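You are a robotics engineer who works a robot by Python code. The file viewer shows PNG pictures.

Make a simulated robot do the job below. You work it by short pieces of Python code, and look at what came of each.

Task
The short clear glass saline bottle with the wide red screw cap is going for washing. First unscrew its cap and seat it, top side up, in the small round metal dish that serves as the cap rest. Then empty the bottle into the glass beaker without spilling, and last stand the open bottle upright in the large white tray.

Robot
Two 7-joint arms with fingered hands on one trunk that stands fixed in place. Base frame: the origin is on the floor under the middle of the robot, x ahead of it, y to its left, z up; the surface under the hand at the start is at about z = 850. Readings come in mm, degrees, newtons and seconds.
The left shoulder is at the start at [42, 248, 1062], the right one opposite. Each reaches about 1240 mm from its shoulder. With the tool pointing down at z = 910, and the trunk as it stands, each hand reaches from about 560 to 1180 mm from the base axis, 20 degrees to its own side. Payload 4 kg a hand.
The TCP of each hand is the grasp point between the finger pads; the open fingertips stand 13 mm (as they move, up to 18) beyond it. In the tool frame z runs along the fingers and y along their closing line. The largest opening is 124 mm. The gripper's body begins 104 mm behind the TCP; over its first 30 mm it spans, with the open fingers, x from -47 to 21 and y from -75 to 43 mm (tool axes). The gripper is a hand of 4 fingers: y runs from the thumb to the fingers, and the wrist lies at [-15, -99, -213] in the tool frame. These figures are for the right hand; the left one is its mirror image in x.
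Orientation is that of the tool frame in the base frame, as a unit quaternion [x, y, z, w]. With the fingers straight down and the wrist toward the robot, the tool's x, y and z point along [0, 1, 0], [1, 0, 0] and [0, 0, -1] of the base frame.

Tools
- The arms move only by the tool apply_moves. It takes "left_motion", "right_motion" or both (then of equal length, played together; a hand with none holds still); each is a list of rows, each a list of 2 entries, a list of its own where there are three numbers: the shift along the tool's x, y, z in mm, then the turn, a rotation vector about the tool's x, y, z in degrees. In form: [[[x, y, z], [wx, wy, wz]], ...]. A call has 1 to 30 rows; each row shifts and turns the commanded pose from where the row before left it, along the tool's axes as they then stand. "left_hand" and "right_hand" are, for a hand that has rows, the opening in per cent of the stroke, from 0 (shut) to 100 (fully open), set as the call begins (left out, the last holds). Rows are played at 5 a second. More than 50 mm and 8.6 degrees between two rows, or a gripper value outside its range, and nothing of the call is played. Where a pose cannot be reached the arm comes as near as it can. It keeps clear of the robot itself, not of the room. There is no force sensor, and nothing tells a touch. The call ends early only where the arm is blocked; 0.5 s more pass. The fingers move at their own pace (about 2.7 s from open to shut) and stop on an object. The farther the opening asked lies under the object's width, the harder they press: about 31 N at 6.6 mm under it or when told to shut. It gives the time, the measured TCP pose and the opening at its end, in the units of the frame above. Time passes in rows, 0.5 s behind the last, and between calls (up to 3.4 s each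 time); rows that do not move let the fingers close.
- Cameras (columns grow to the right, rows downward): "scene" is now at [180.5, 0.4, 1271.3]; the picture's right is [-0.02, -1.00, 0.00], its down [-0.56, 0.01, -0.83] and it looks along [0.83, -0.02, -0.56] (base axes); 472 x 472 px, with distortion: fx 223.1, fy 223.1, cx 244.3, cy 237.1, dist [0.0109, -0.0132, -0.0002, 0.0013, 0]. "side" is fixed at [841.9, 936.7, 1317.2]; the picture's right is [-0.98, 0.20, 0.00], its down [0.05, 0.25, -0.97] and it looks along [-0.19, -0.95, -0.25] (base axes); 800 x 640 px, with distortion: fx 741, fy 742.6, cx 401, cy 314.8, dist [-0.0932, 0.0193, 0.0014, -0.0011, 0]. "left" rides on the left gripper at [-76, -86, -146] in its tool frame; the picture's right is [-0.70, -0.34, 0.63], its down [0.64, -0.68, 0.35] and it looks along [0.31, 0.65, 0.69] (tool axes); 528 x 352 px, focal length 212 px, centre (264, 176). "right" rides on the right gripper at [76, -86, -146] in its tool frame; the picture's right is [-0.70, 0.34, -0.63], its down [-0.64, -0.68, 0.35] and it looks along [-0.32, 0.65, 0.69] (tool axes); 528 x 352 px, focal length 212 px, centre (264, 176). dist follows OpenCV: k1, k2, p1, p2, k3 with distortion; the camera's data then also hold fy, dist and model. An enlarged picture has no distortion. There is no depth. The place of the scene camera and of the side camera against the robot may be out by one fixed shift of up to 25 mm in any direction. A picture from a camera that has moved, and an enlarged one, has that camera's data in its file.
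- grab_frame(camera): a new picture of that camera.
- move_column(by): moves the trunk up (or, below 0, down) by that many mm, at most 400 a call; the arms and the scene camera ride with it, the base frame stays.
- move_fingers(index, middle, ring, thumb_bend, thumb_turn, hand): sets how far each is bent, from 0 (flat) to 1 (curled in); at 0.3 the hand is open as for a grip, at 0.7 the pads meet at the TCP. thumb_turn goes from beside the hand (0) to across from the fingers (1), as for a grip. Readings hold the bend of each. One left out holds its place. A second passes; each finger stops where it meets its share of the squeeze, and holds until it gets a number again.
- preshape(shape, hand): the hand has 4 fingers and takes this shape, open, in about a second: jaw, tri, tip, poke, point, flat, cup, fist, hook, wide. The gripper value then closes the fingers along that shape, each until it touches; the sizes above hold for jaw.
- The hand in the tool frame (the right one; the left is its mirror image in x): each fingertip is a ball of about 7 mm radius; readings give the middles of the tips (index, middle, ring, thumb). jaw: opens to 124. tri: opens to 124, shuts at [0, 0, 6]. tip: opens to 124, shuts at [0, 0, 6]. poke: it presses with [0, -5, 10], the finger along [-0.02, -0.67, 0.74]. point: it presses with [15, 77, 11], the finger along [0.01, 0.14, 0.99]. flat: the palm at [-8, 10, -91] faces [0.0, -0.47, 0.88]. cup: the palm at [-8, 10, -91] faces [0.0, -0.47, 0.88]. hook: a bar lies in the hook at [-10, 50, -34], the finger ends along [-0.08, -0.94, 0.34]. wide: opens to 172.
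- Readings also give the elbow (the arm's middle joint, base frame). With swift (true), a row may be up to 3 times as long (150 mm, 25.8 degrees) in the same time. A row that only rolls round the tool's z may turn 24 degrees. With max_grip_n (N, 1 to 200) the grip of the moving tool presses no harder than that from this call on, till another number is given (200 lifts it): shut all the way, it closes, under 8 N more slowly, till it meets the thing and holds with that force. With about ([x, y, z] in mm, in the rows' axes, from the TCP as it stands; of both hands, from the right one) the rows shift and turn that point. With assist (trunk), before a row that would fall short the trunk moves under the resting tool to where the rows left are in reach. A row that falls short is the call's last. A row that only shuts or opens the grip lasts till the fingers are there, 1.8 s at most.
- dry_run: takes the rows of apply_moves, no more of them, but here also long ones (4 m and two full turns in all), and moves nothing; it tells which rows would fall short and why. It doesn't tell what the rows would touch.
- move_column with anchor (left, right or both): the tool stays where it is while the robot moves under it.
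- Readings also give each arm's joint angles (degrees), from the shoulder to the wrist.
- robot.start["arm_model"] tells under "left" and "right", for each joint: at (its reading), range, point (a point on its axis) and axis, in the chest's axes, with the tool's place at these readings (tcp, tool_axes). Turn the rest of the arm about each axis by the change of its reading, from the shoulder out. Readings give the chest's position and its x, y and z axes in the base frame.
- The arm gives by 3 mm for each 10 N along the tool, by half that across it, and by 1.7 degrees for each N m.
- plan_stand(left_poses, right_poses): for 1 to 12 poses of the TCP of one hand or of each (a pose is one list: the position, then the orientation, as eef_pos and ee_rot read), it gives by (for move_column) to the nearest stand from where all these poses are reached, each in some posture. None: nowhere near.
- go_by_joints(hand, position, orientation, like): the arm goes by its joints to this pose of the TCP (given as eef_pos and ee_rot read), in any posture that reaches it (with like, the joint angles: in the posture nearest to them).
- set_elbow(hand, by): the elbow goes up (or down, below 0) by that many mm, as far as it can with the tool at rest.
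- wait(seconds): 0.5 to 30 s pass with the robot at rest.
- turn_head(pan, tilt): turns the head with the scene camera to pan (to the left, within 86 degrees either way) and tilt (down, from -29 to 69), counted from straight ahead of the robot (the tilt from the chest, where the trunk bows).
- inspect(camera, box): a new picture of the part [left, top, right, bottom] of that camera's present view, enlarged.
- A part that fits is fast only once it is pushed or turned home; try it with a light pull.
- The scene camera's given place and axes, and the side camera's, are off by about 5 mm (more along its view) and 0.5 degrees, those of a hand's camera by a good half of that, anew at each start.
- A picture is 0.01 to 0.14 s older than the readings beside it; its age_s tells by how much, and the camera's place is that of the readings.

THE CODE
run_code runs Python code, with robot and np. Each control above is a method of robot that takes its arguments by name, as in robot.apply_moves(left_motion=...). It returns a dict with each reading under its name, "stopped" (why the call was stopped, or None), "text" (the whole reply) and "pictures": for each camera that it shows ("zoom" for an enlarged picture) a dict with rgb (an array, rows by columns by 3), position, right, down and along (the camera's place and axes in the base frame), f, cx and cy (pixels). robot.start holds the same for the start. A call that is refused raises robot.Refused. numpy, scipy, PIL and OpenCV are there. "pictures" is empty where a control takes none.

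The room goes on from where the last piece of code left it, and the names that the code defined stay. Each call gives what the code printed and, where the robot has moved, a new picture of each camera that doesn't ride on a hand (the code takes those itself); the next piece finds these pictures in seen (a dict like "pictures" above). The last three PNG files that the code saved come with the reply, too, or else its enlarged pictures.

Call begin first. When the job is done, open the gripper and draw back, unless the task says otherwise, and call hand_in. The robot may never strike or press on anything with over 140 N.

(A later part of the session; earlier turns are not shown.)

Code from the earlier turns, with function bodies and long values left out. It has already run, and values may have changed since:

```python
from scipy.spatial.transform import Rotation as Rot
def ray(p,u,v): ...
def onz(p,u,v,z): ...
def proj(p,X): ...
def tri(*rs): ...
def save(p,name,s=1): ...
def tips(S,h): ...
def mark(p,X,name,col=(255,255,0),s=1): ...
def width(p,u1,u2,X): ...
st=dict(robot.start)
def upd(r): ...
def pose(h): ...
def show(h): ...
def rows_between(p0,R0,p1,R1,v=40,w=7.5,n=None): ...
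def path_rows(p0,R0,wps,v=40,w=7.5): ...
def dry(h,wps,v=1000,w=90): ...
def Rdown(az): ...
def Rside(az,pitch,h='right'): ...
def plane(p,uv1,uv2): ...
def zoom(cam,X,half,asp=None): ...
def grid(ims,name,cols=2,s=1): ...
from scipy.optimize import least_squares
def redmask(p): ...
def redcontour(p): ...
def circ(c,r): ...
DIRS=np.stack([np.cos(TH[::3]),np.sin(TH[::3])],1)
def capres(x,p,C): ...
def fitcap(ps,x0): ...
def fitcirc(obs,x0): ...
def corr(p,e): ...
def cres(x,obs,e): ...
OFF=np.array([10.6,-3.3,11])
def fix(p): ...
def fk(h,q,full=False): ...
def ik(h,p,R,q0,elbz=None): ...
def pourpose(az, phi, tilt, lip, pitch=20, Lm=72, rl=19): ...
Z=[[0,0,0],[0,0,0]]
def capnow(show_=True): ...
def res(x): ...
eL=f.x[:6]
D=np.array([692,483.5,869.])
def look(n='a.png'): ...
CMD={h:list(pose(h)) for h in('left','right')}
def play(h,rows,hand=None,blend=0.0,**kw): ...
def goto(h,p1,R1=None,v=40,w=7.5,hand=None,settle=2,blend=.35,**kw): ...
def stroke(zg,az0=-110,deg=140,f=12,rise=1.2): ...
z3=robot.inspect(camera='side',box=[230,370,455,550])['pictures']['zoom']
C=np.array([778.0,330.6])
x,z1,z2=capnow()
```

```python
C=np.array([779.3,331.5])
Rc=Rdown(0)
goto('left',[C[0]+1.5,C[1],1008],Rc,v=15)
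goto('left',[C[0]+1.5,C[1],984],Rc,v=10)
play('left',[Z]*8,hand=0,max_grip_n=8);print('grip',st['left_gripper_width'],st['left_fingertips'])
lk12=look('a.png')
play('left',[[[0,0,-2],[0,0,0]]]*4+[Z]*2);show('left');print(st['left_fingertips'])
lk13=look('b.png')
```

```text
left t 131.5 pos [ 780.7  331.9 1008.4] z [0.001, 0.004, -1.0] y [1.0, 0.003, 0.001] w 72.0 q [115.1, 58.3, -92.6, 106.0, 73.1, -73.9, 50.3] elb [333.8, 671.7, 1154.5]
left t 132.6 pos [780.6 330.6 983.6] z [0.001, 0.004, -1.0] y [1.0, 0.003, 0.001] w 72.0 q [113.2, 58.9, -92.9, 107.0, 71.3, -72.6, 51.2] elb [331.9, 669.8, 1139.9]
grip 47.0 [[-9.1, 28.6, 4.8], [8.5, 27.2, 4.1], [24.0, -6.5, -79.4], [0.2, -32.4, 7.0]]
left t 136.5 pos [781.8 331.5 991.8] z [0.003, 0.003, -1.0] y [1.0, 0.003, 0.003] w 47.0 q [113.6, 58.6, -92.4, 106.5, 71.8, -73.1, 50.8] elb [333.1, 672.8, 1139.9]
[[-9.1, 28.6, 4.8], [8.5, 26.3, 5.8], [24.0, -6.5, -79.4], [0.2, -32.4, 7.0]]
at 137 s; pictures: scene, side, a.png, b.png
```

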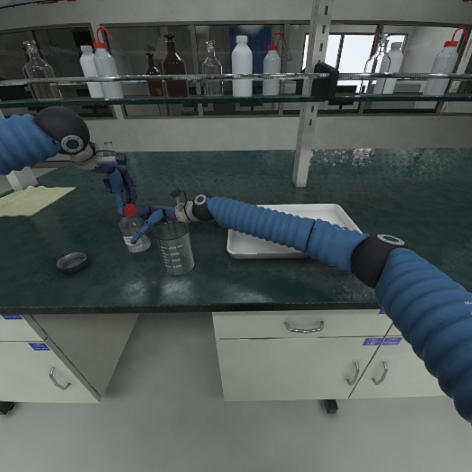

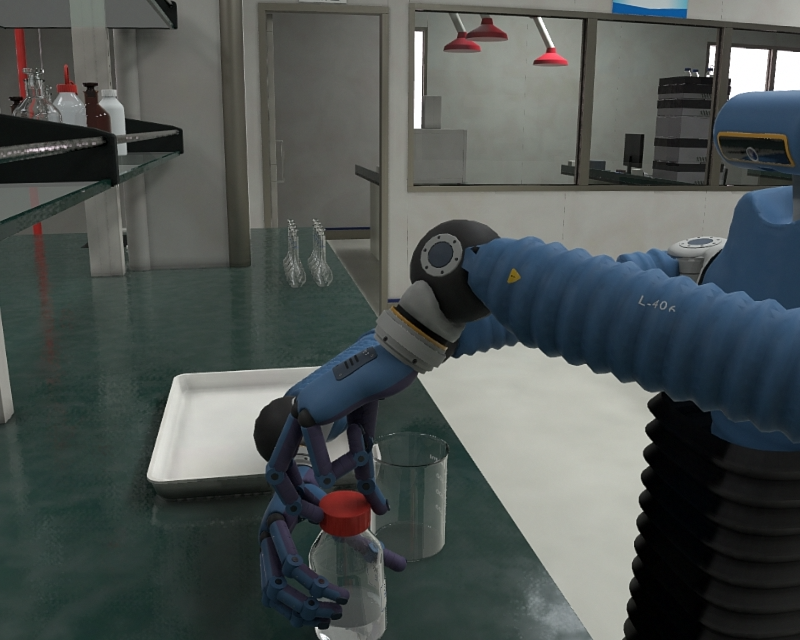

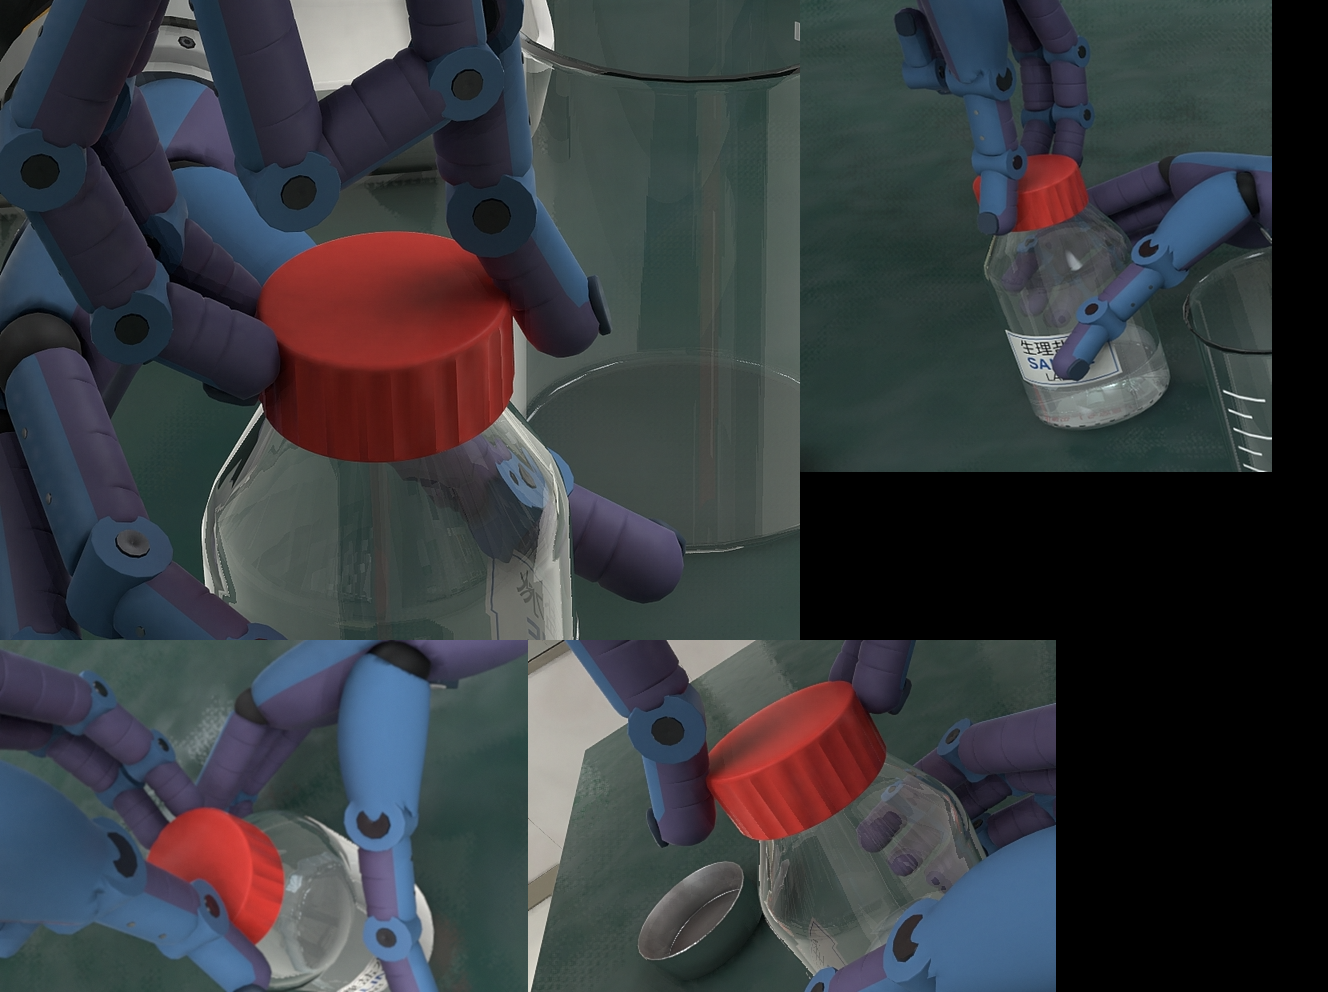

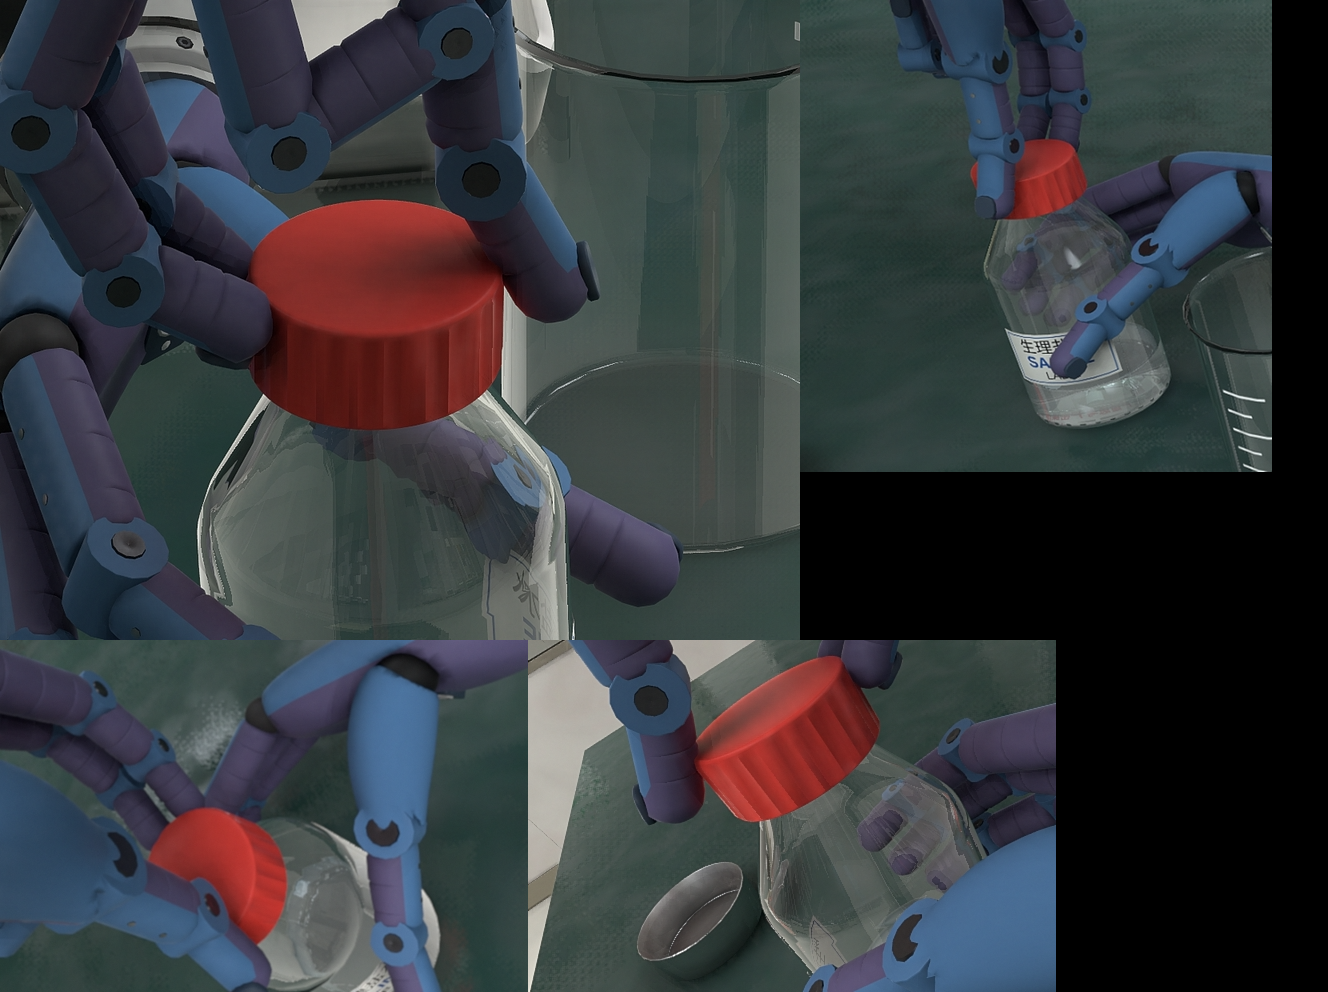

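```python
play('left',[[[0,0,-3],[0,0,0]]]*4+[[[0,0,-6],[0,0,0]]]*4+[Z]*2);show('left');print(st['left_fingertips'])
z3=robot.inspect(camera='side',box=[280,420,420,532])['pictures']['zoom'];save(z3,'a.png')
zl=robot.inspect(camera='left',box=[230,170,380,270])['pictures']['zoom']
zr=robot.inspect(camera='right',box=[90,60,330,220])['pictures']['zoom']
grid([zl,zr],'b.png',s=1.3)
print(z3['f'],z3['cx'],z3['cy'])
```

```text
left t 138.9 pos [ 782.7  331.9 1027.6] z [0.0, 0.0, -1.0] y [1.0, -0.001, 0.0] w 44.1 q [116.1, 57.9, -92.0, 105.1, 74.5, -75.0, 49.4] elb [333.5, 669.5, 1158.9]
[[-8.4, 26.2, 4.5], [8.5, 25.8, 6.2], [24.0, -6.5, -79.4], [0.4, -30.8, 7.7]]
4179.5 689.9 -593.1
at 139 s; pictures: scene, side, a.png, b.png
```

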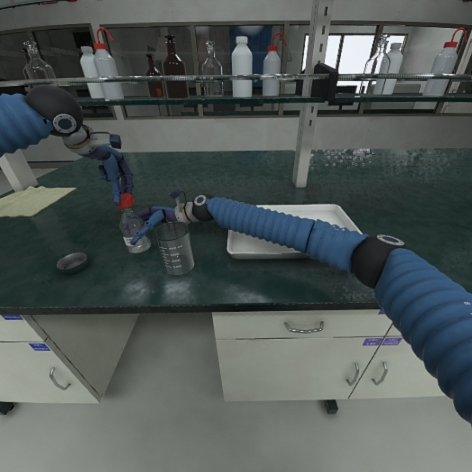

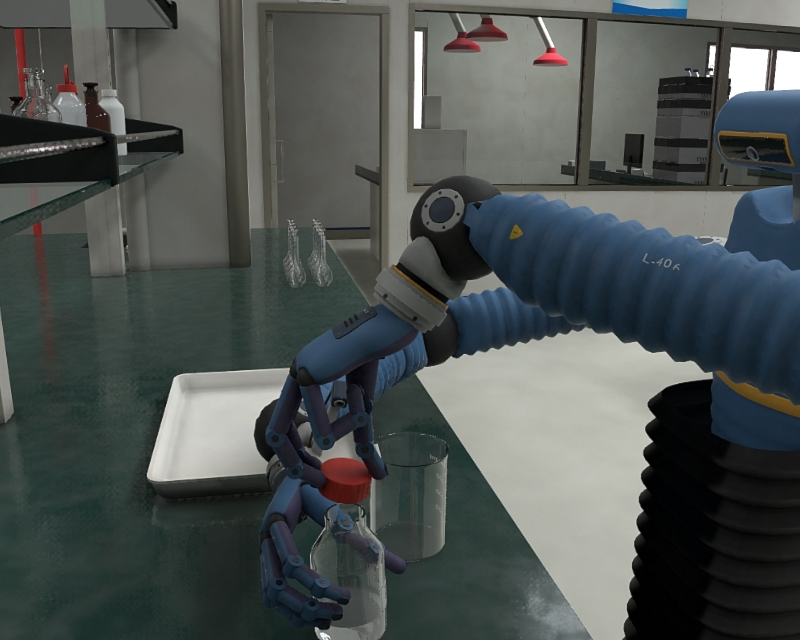

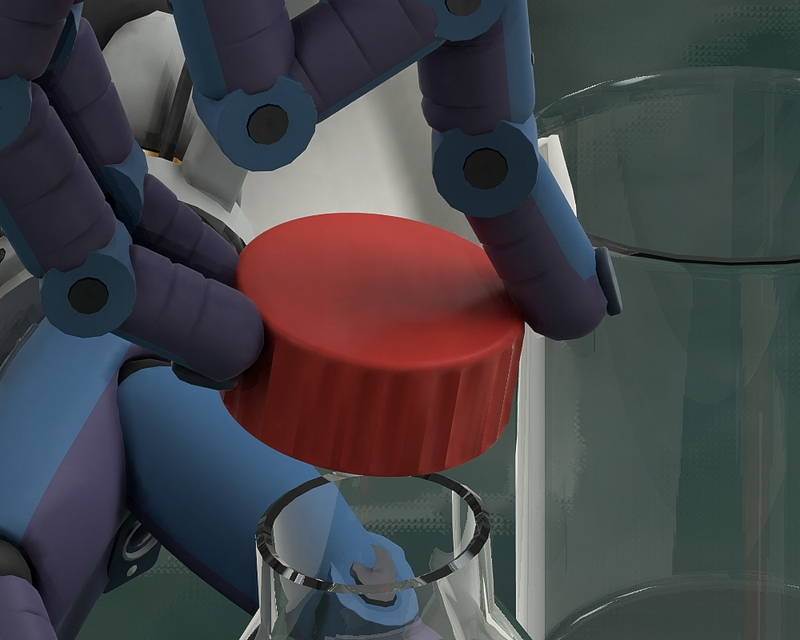

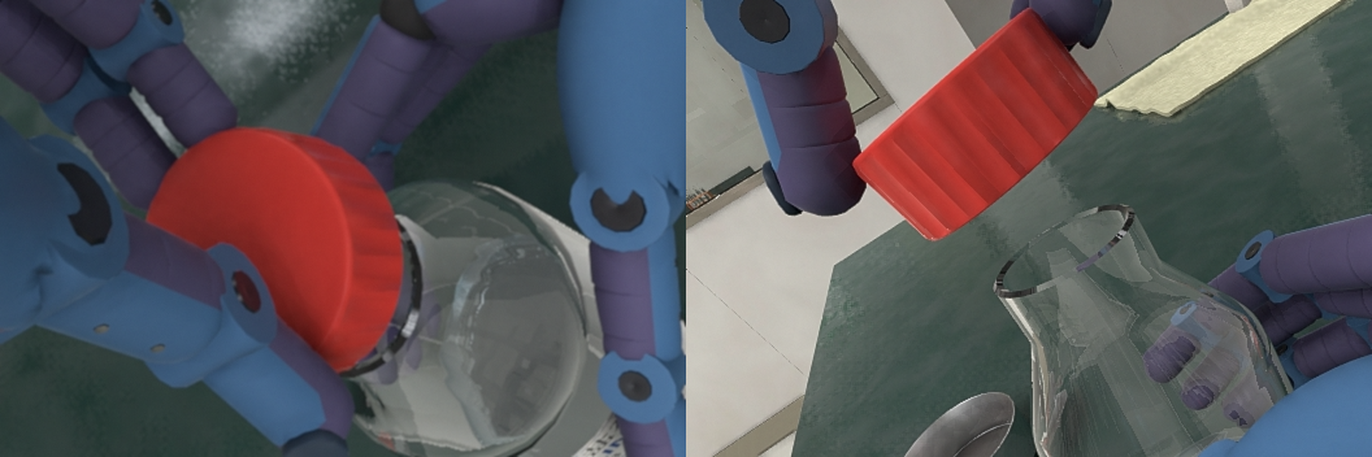

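```python
zl2=robot.inspect(camera='left',box=[230,170,380,270])['pictures']['zoom']
upd(robot.wait(seconds=1.5));show('left');print(st['left_fingertips'])
zl3=robot.inspect(camera='left',box=[230,170,380,270])['pictures']['zoom']
z4=robot.inspect(camera='side',box=[280,420,420,532])['pictures']['zoom'];save(z4,'a.png')
for p in (zl,zl2,zl3,z3,z4):
    m=redmask(p);ys,xs=np.nonzero(m);print(m.sum(),xs.mean().round(1),ys.mean().round(1),xs.min(),xs.max(),ys.min(),ys.max())
```

```text
left t 140.4 pos [ 782.7  331.7 1027.2] z [0.0, 0.003, -1.0] y [1.0, -0.001, -0.0] w 41.2 q [116.1, 57.9, -92.0, 105.1, 74.5, -75.0, 49.4] elb [333.5, 669.5, 1158.9]
[[-9.2, 26.6, 5.7], [8.5, 25.8, 6.2], [24.0, -6.5, -79.4], [1.4, -31.4, 6.9]]
21725 226.3 177.4 113 309 98 286
21721 226.3 177.4 113 309 98 286
21625 226.3 178.6 113 309 99 288
59228 379.2 344.0 233 522 213 475
59323 379.7 346.5 230 523 216 477
at 140 s; pictures: scene, side, a.png
```

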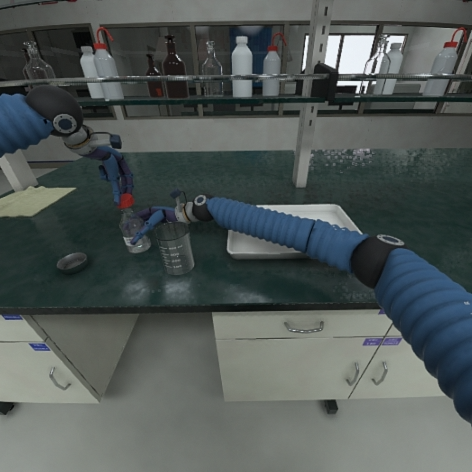

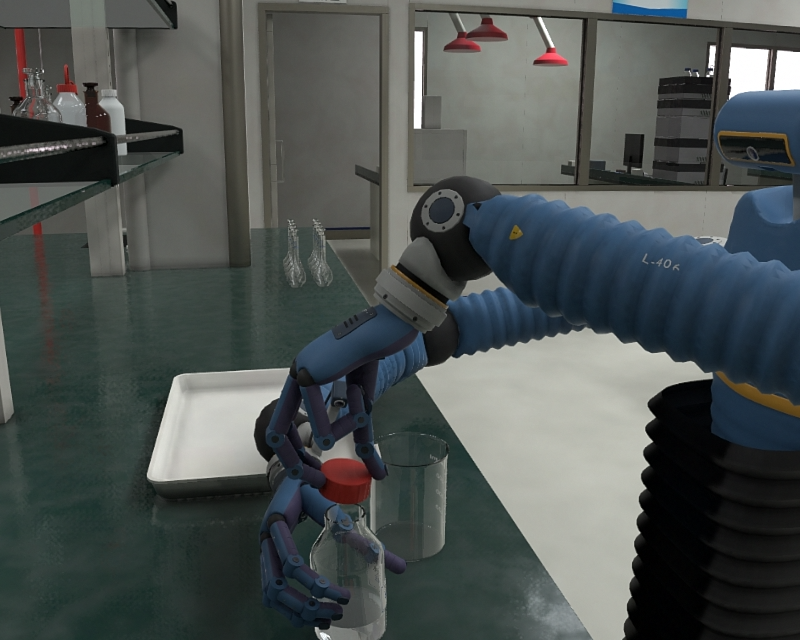

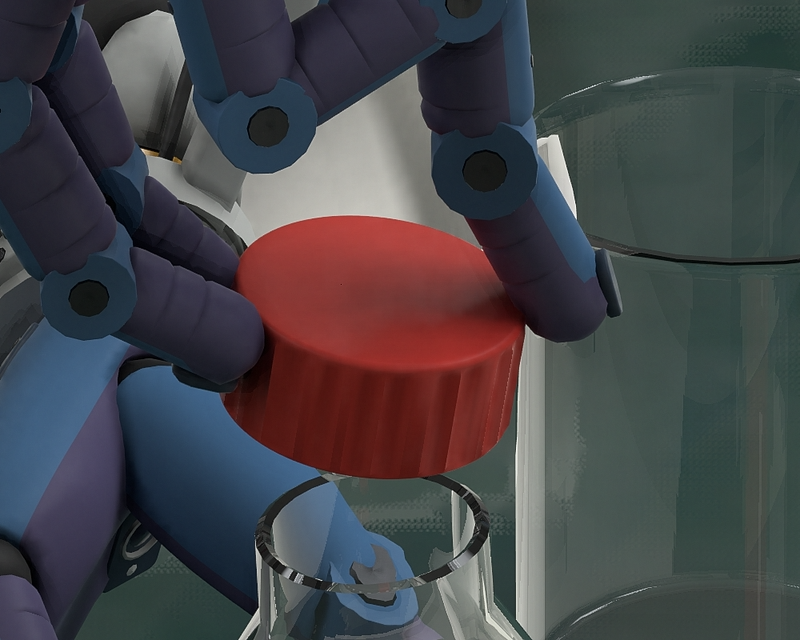

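```python
def fittilt(ps,x0):
    Cs=[redcontour(p) for p in ps]
    def model(x):
        T=Rot.from_rotvec([x[3],x[4],0]);return x[:3]+T.apply(np.vstack([circ([0,0,0],23.1),circ([0,0,-1.2],23.8),circ([0,0,-19.4],23.8)]))
    def res(x):
        out=[]
        for p,C_ in zip(ps,Cs):
            P=proj(p,model(x));s=((x[:3]-p['position'])@p['along'])/p['f']
            out.append(((P@DIRS.T).max(0)-(C_@DIRS.T).max(0)-.5)*s)
        return np.concatenate(out)
    f=least_squares(res,x0,loss='cauchy',f_scale=.4);return f.x
x=fittilt([fix(z4),corr(zl3,eL)],[780,332,1025,0,0]);print(x[:3],np.degrees(x[3:]),'rel',x[:3]-CMD['left'][0])
T=Rot.from_rotvec([x[3],x[4],0]);capmid=x[:3]+T.apply([0,0,-12])-CMD['left'][0];print(capmid)
off=np.clip(capmid[:2],-4,4)
p0,R0=CMD['left'];tgt=np.array([D[0]-off[0],D[1]-off[1],903.])
rows=path_rows(p0,R0,[(p0+[-4,8,3],R0),([755,385,1020],R0),([715,450,960],R0),(tgt+[0,0,15],R0)],v=18)+path_rows(tgt+[0,0,15],R0,[(tgt,R0)],v=8)+[Z]
play('left',rows,blend=.3);show('left')
zl4=zoom('left',D,55);zr4=zoom('right',D+[0,0,10],30);zs4=zoom('scene',D-OFF+[0,0,15],32)
mark(corr(zl4,eL),circ(D,37)[::5],'a.png',s=2);save(zr4,'b.png',2);save(zs4,'c.png',2)
```

```text
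[ 779.1  330.5 1027.1] [-3.9 -5.4] rel [-1.6 -0.6 -0.7]
[ -0.4  -1.4 -12.6]
left t 143.9 pos [692.7 484.9 902.9] z [0.0, 0.003, -1.0] y [1.0, -0.001, -0.0] w 39.3 q [108.1, 78.2, -93.7, 114.6, 70.4, -65.0, 40.9] elb [182.1, 749.3, 1087.1]
at 144 s; pictures: scene, side, a.png, b.png, c.png
```

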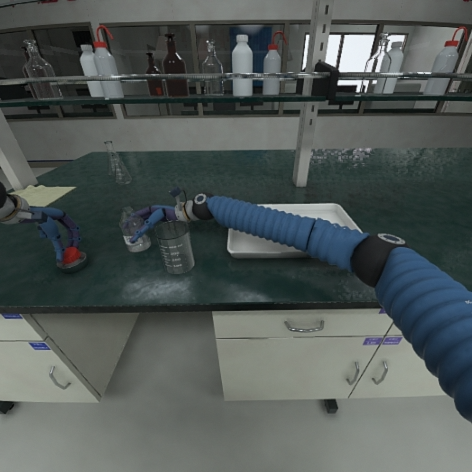

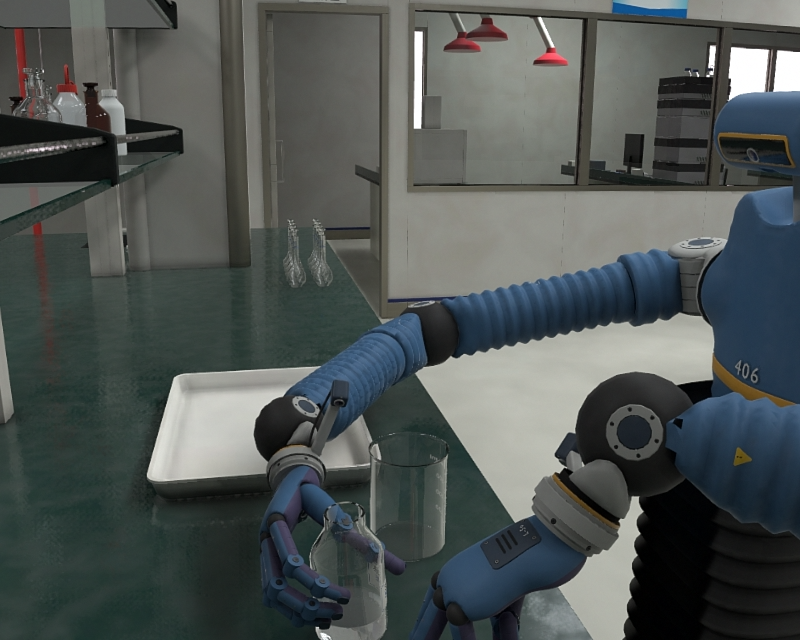

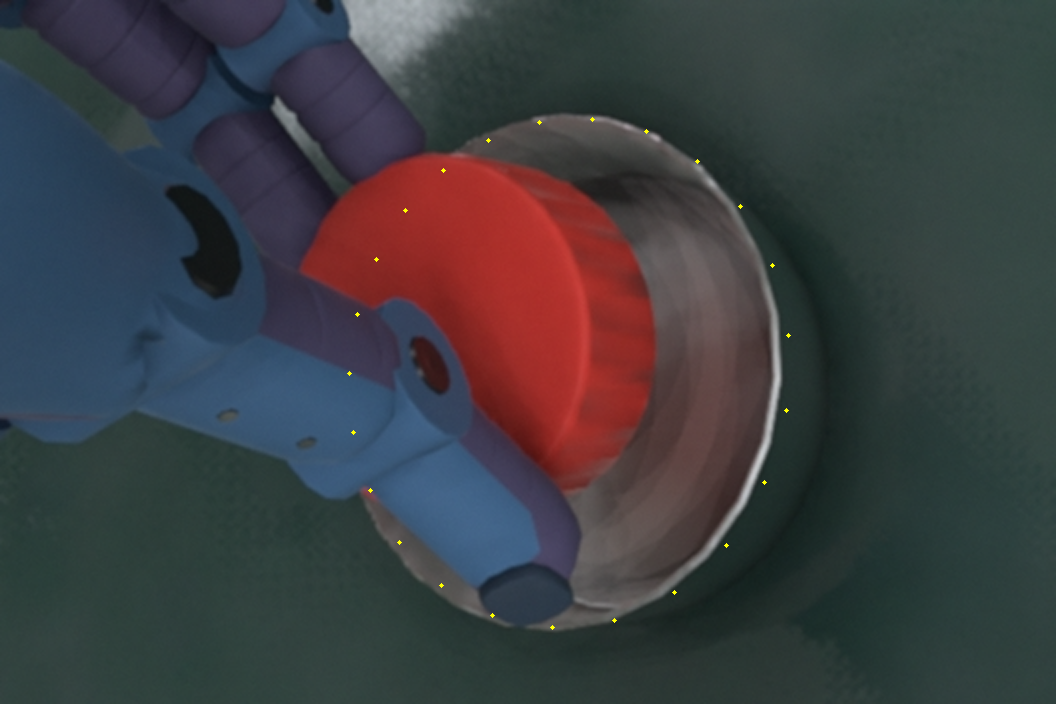

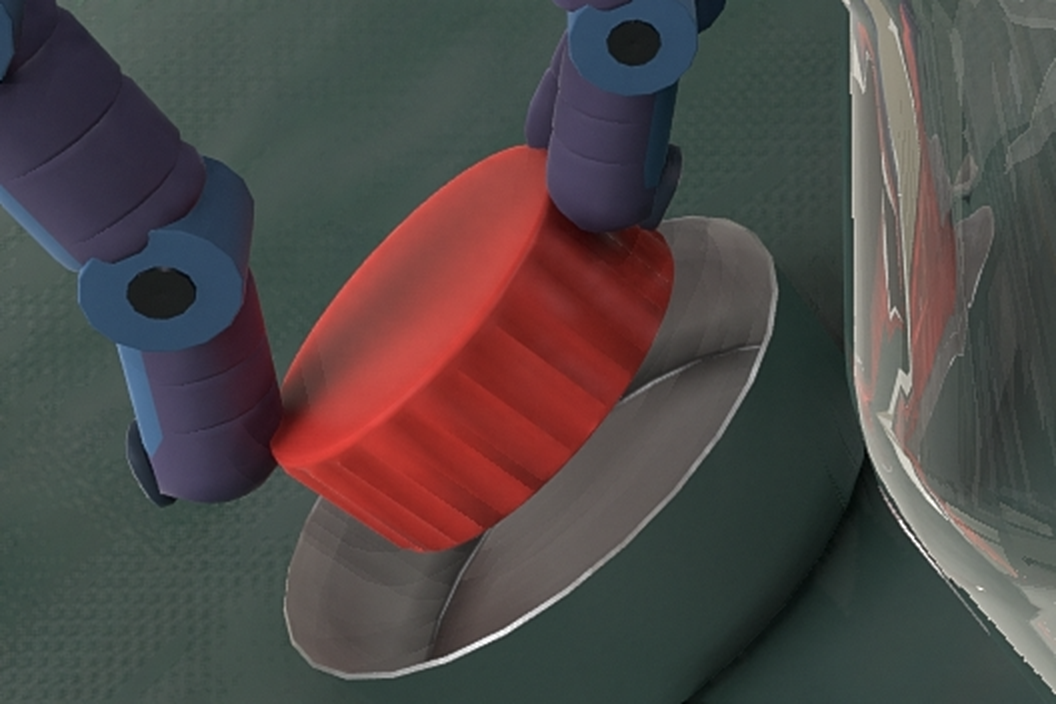

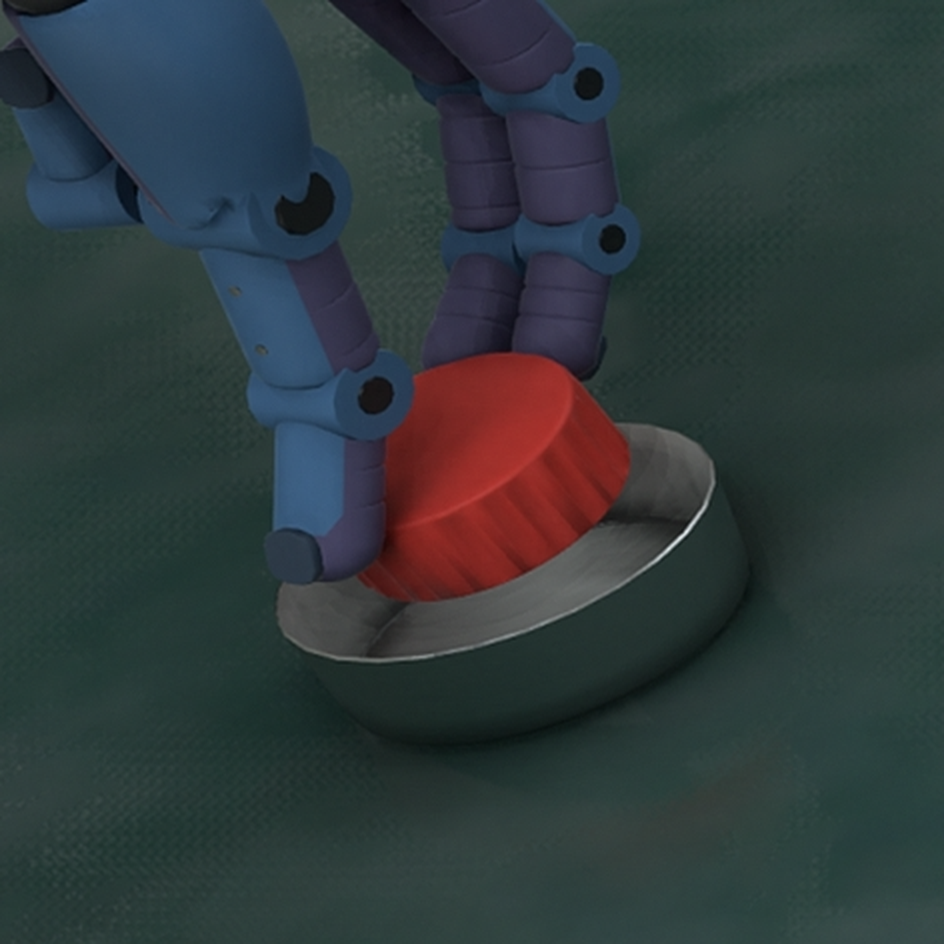

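```python
play('left',[[[0,0,4],[0,0,0]]]*4+[Z]);show('left')
zr4=zoom('right',D+[0,0,10],30);zs4=zoom('scene',D-OFF+[0,0,15],32)
save(zr4,'b.png',2);save(zs4,'c.png',2)
```

```text
left t 145.0 pos [693.6 484.8 887. ] z [-0.003, 0.0, -1.0] y [1.0, 0.0, -0.003] w 39.4 q [109.5, 78.3, -96.9, 114.8, 69.5, -63.2, 41.7] elb [179.9, 749.7, 1082.1]
at 145 s; pictures: scene, side, b.png, c.png
```

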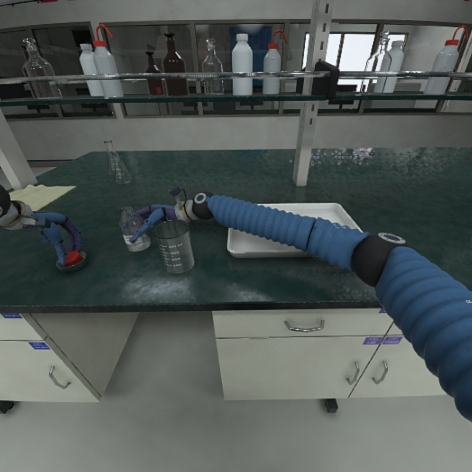

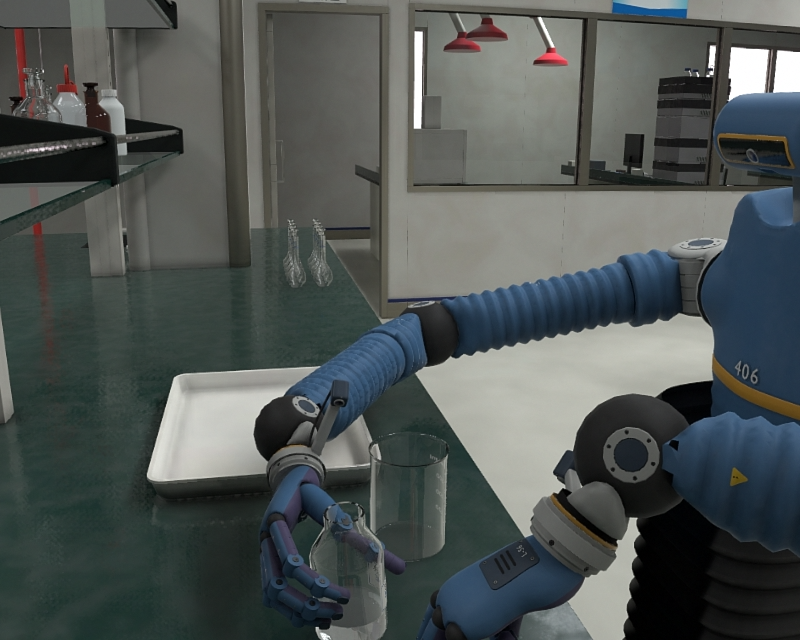

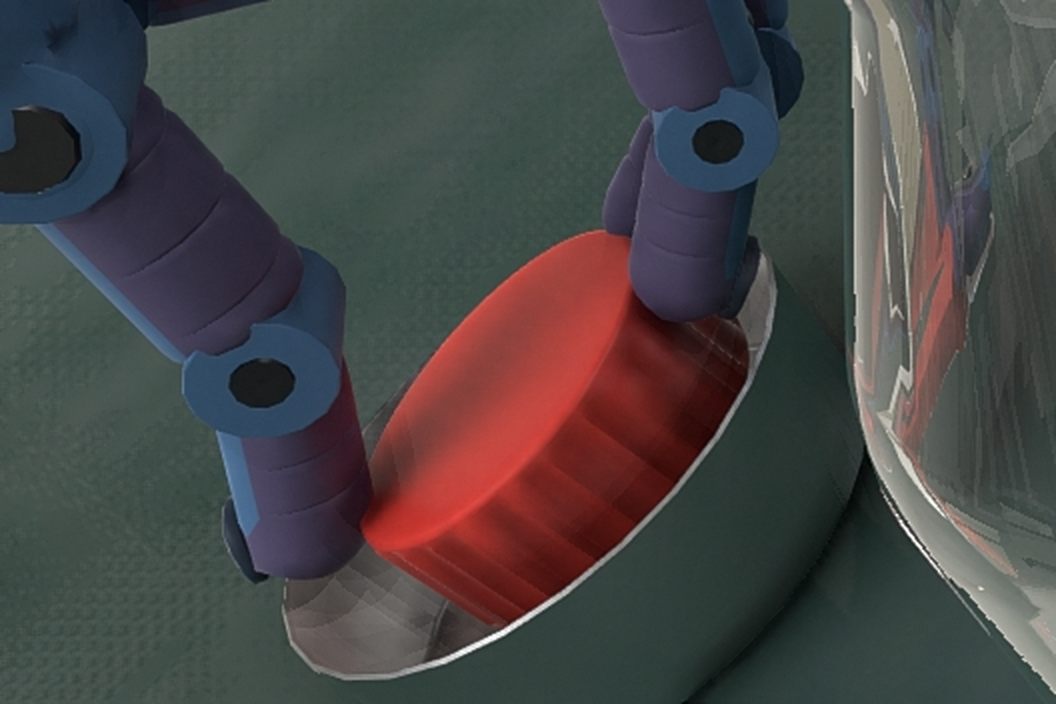

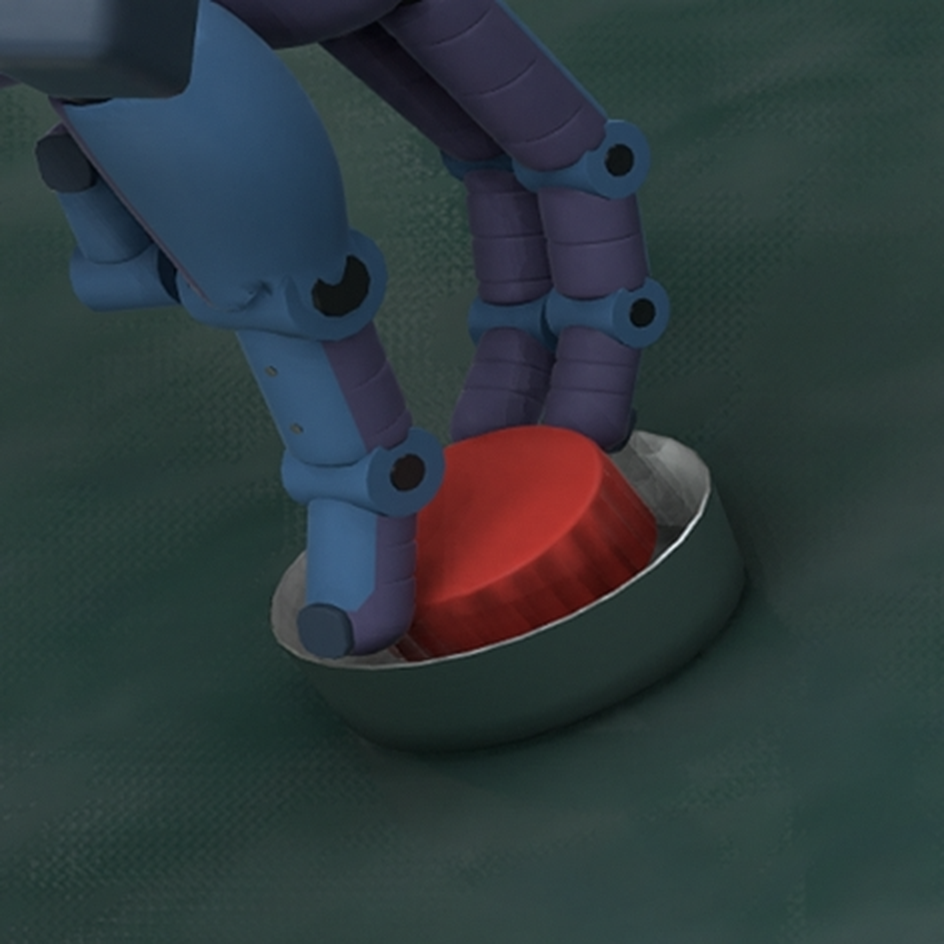

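```python
play('left',[[[0,0,1.5],[0,0,0]],Z])
play('left',[Z]*4,hand=43);show('left')
goto('left',CMD['left'][0]+[0,0,50],v=12)
zl4=zoom('left',D,45);zr4=zoom('right',D+[0,0,10],30);zs4=zoom('scene',D-OFF+[0,0,15],32)
save(zl4,'a.png',1.5);save(zr4,'b.png',1.5);save(zs4,'c.png',1.5)
```

```text
left t 147.4 pos [692.7 485.8 886. ] z [-0.001, 0.001, -1.0] y [1.0, -0.001, -0.001] w 56.9 q [109.5, 78.4, -96.9, 114.8, 69.5, -63.1, 41.6] elb [179.9, 749.7, 1082.1]
left t 149.1 pos [694.1 485.3 935.5] z [0.0, 0.0, -1.0] y [1.0, -0.001, 0.0] w 53.2 q [111.5, 77.8, -93.6, 113.9, 73.0, -67.4, 39.6] elb [184.9, 747.6, 1094.3]
at 149 s; pictures: scene, side, a.png, b.png, c.png
```

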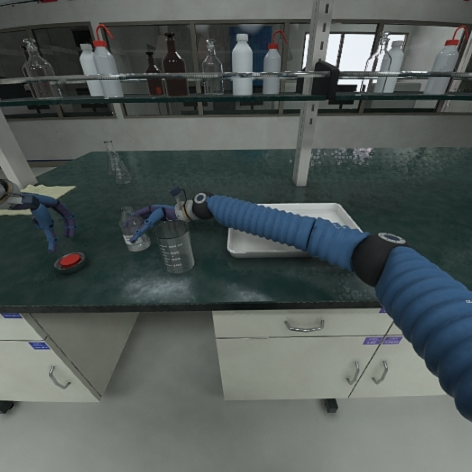

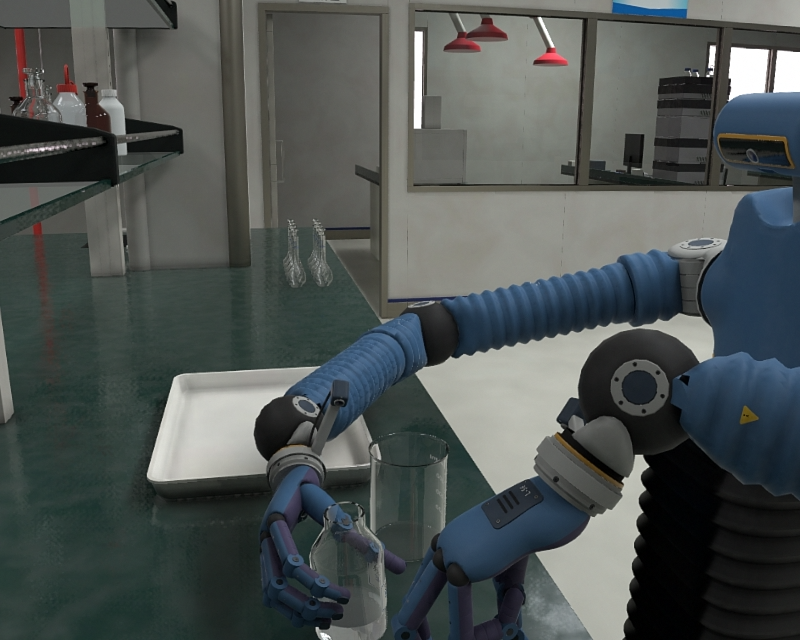

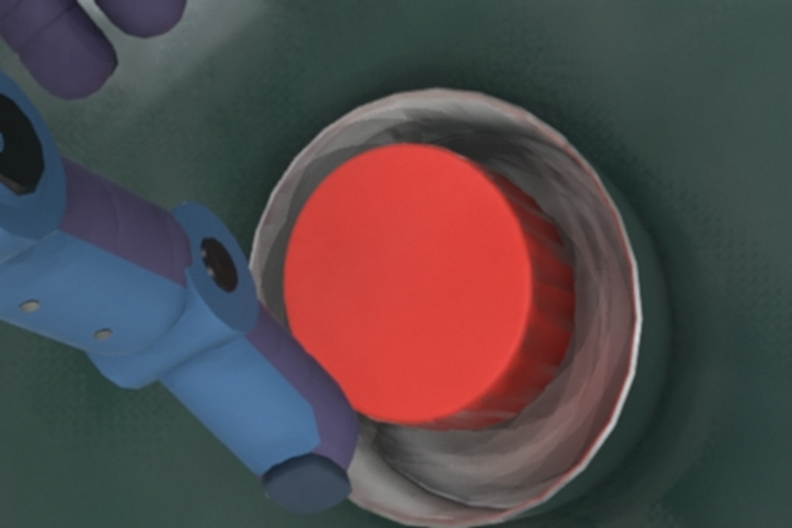

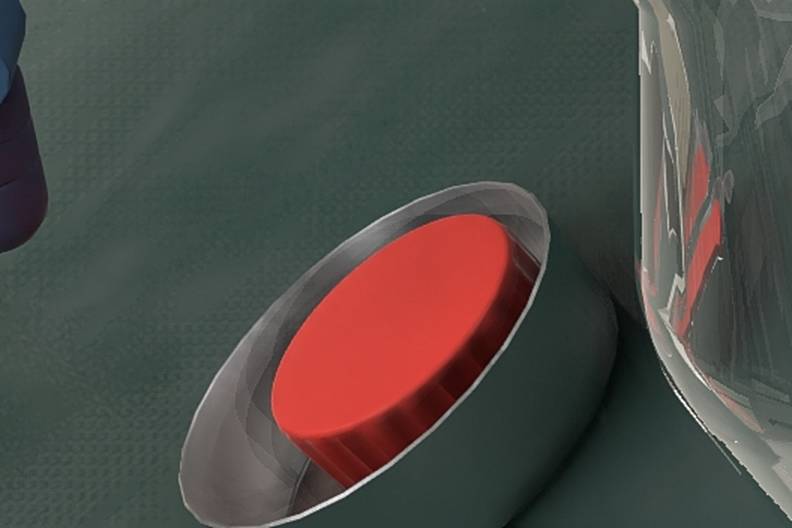

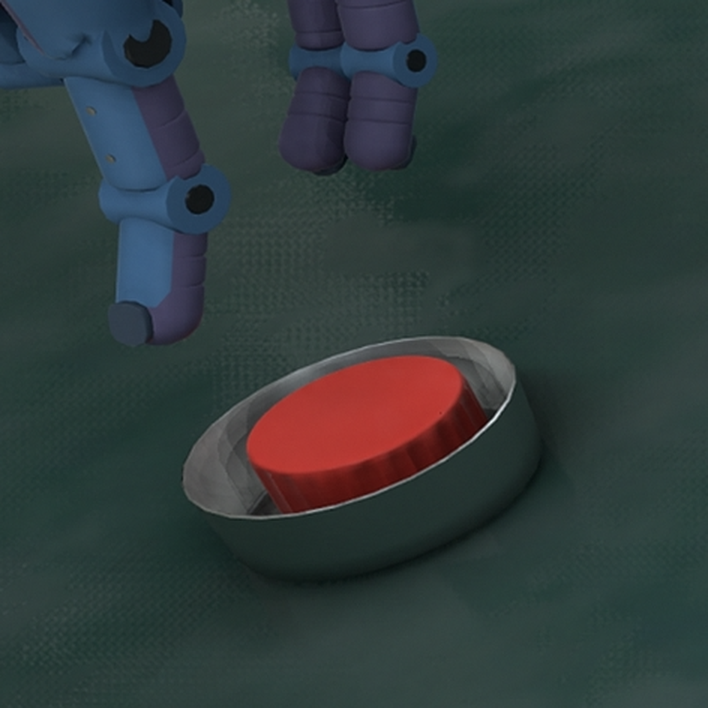

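```python
goto('left',[690,480,1080],Rdown(0),v=35)
goto('left',[760,380,1090],Rdown(-20),v=35,hand=100)
CMD['right']=list(pose('right'))
play('right',[Z]*4,hand=0,max_grip_n=200,blend=.5);show('right');print(st['right_fingertips'],st['right_bend'])
zl5=zoom('left',[778,330,940],60)
zs5=zoom('scene',np.array([778,330,925])-OFF,40)
zd5=robot.inspect(camera='side',box=[250,480,450,640])['pictures']['zoom']
save(zl5,'a.png',2);save(zs5,'b.png',2);save(zd5,'c.png')
```

```text
left t 150.7 pos [ 692.1  479.3 1078.6] z [-0.003, 0.0, -1.0] y [1.0, -0.001, -0.003] w 53.2 q [117.1, 73.9, -85.4, 109.3, 80.6, -79.5, 36.0] elb [210.3, 739.1, 1133.7]
left t 152.4 pos [ 759.6  378.8 1091. ] z [0.002, 0.001, -1.0] y [0.939, -0.344, 0.001] w 120.0 q [112.6, 62.4, -81.4, 101.3, 87.8, -74.7, 20.5] elb [303.6, 689.8, 1144.6]
right t 153.4 pos [761.1 332.4 910. ] z [-0.604, 0.719, -0.344] y [0.766, 0.643, 0.0] w 78.7 q [86.5, 9.3, -82.0, 71.3, 135.3, -34.7, 15.2] elb [550.7, -296.4, 967.5]
[[9.3, 41.2, 4.8], [-9.9, 44.2, 5.8], [-26.6, 48.0, -0.5], [1.6, -37.3, 9.1]] [0.48, 0.46, 0.44, 0.42, 0.99]
at 153 s; pictures: scene, side, a.png, b.png, c.png
```

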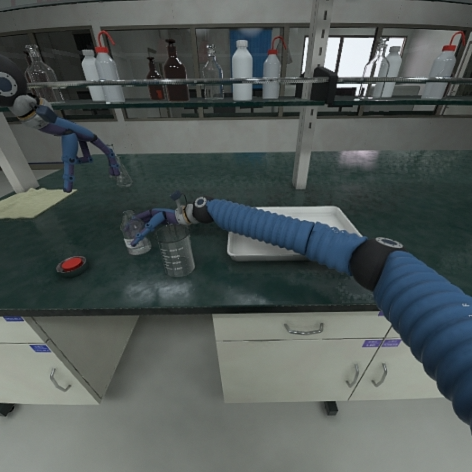

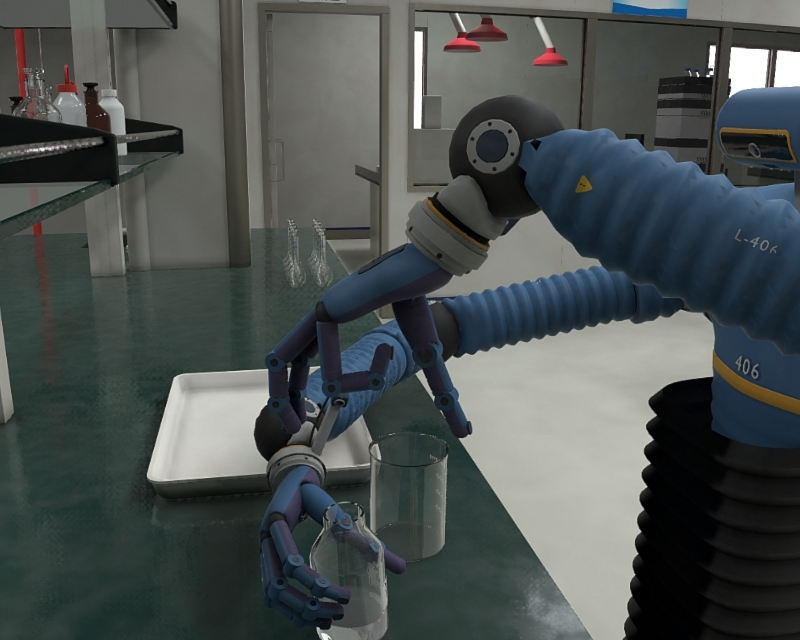

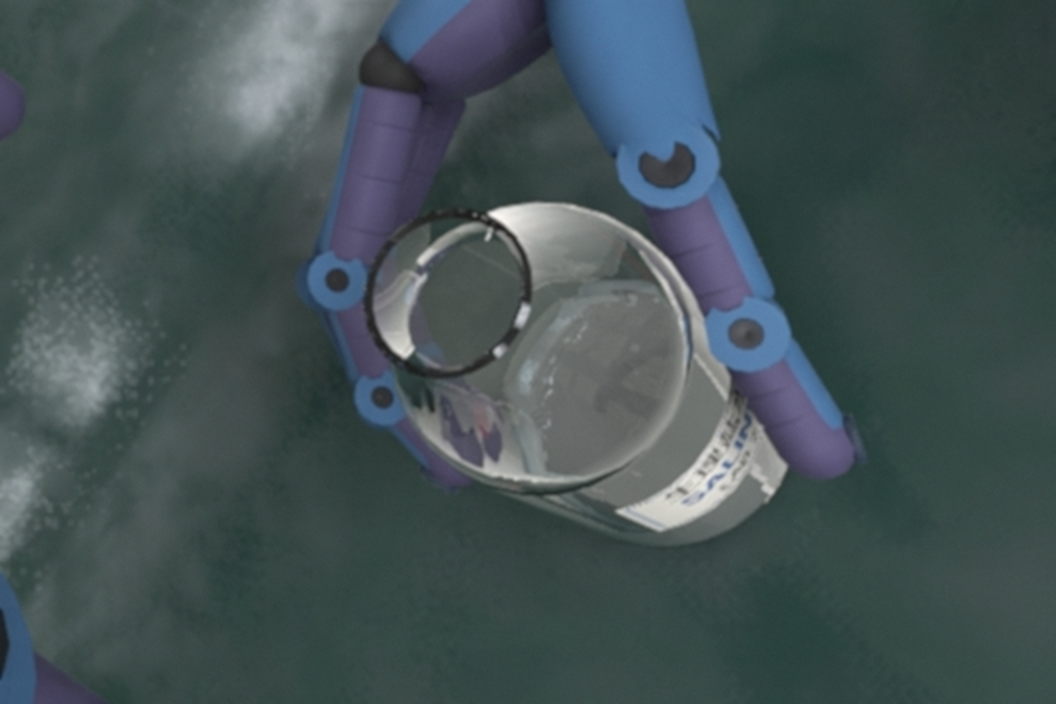

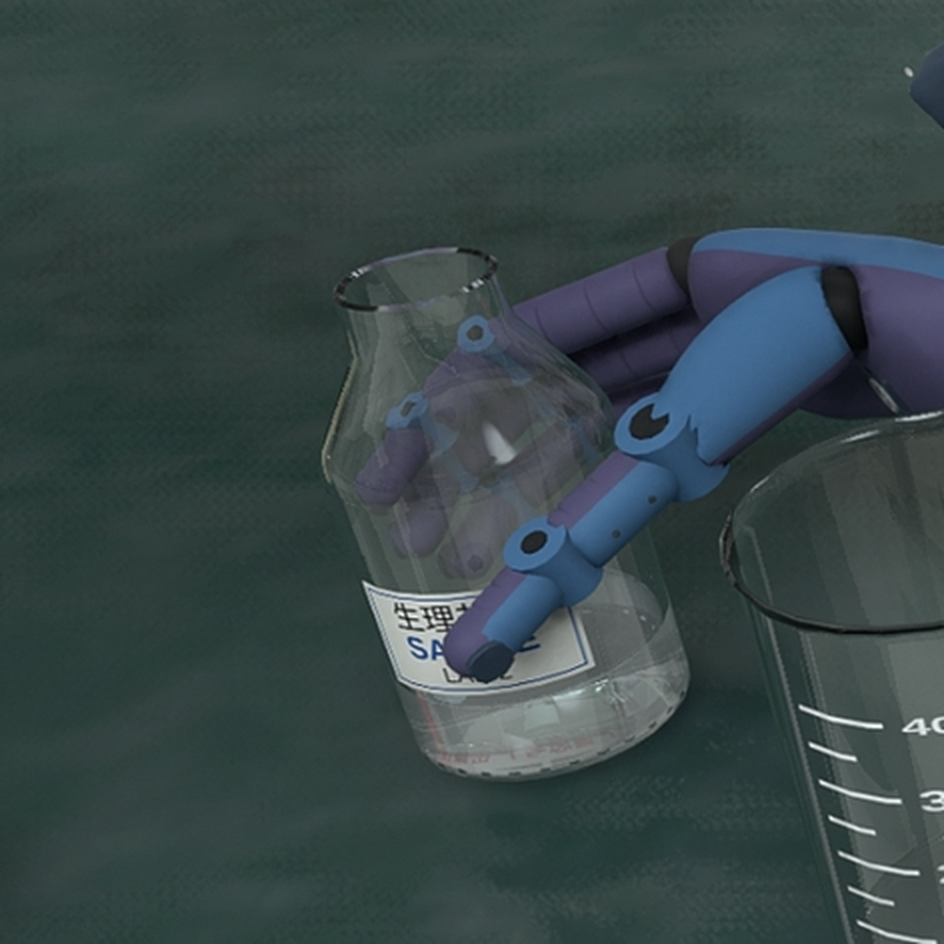

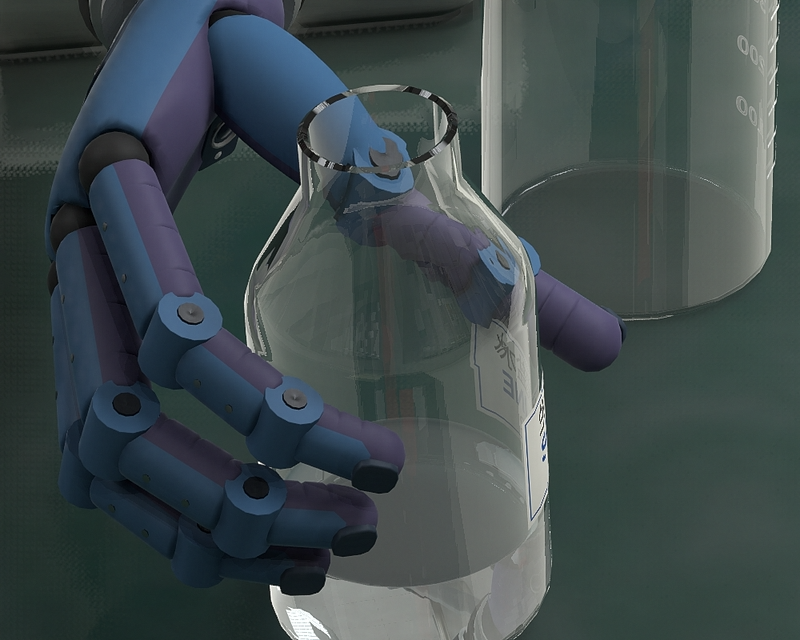

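```python
play('right',[Z]*3,hand=0,max_grip_n=5)
play('right',[Z]*6,hand=85,blend=.5);show('right')
zl5=zoom('left',[778,330,960],45)
zs5=zoom('scene',np.array([778,330,925])-OFF,40)
zd5=robot.inspect(camera='side',box=[250,480,450,640])['pictures']['zoom']
save(zl5,'a.png',2);save(zs5,'b.png',2);save(zd5,'c.png')
```

```text
right t 157.3 pos [761.2 332.4 909.8] z [-0.606, 0.718, -0.342] y [0.765, 0.644, -0.002] w 104.5 q [86.5, 9.3, -82.1, 71.3, 135.3, -34.7, 15.3] elb [548.9, -295.9, 971.8]
at 157 s; pictures: scene, side, a.png, b.png, c.png
```

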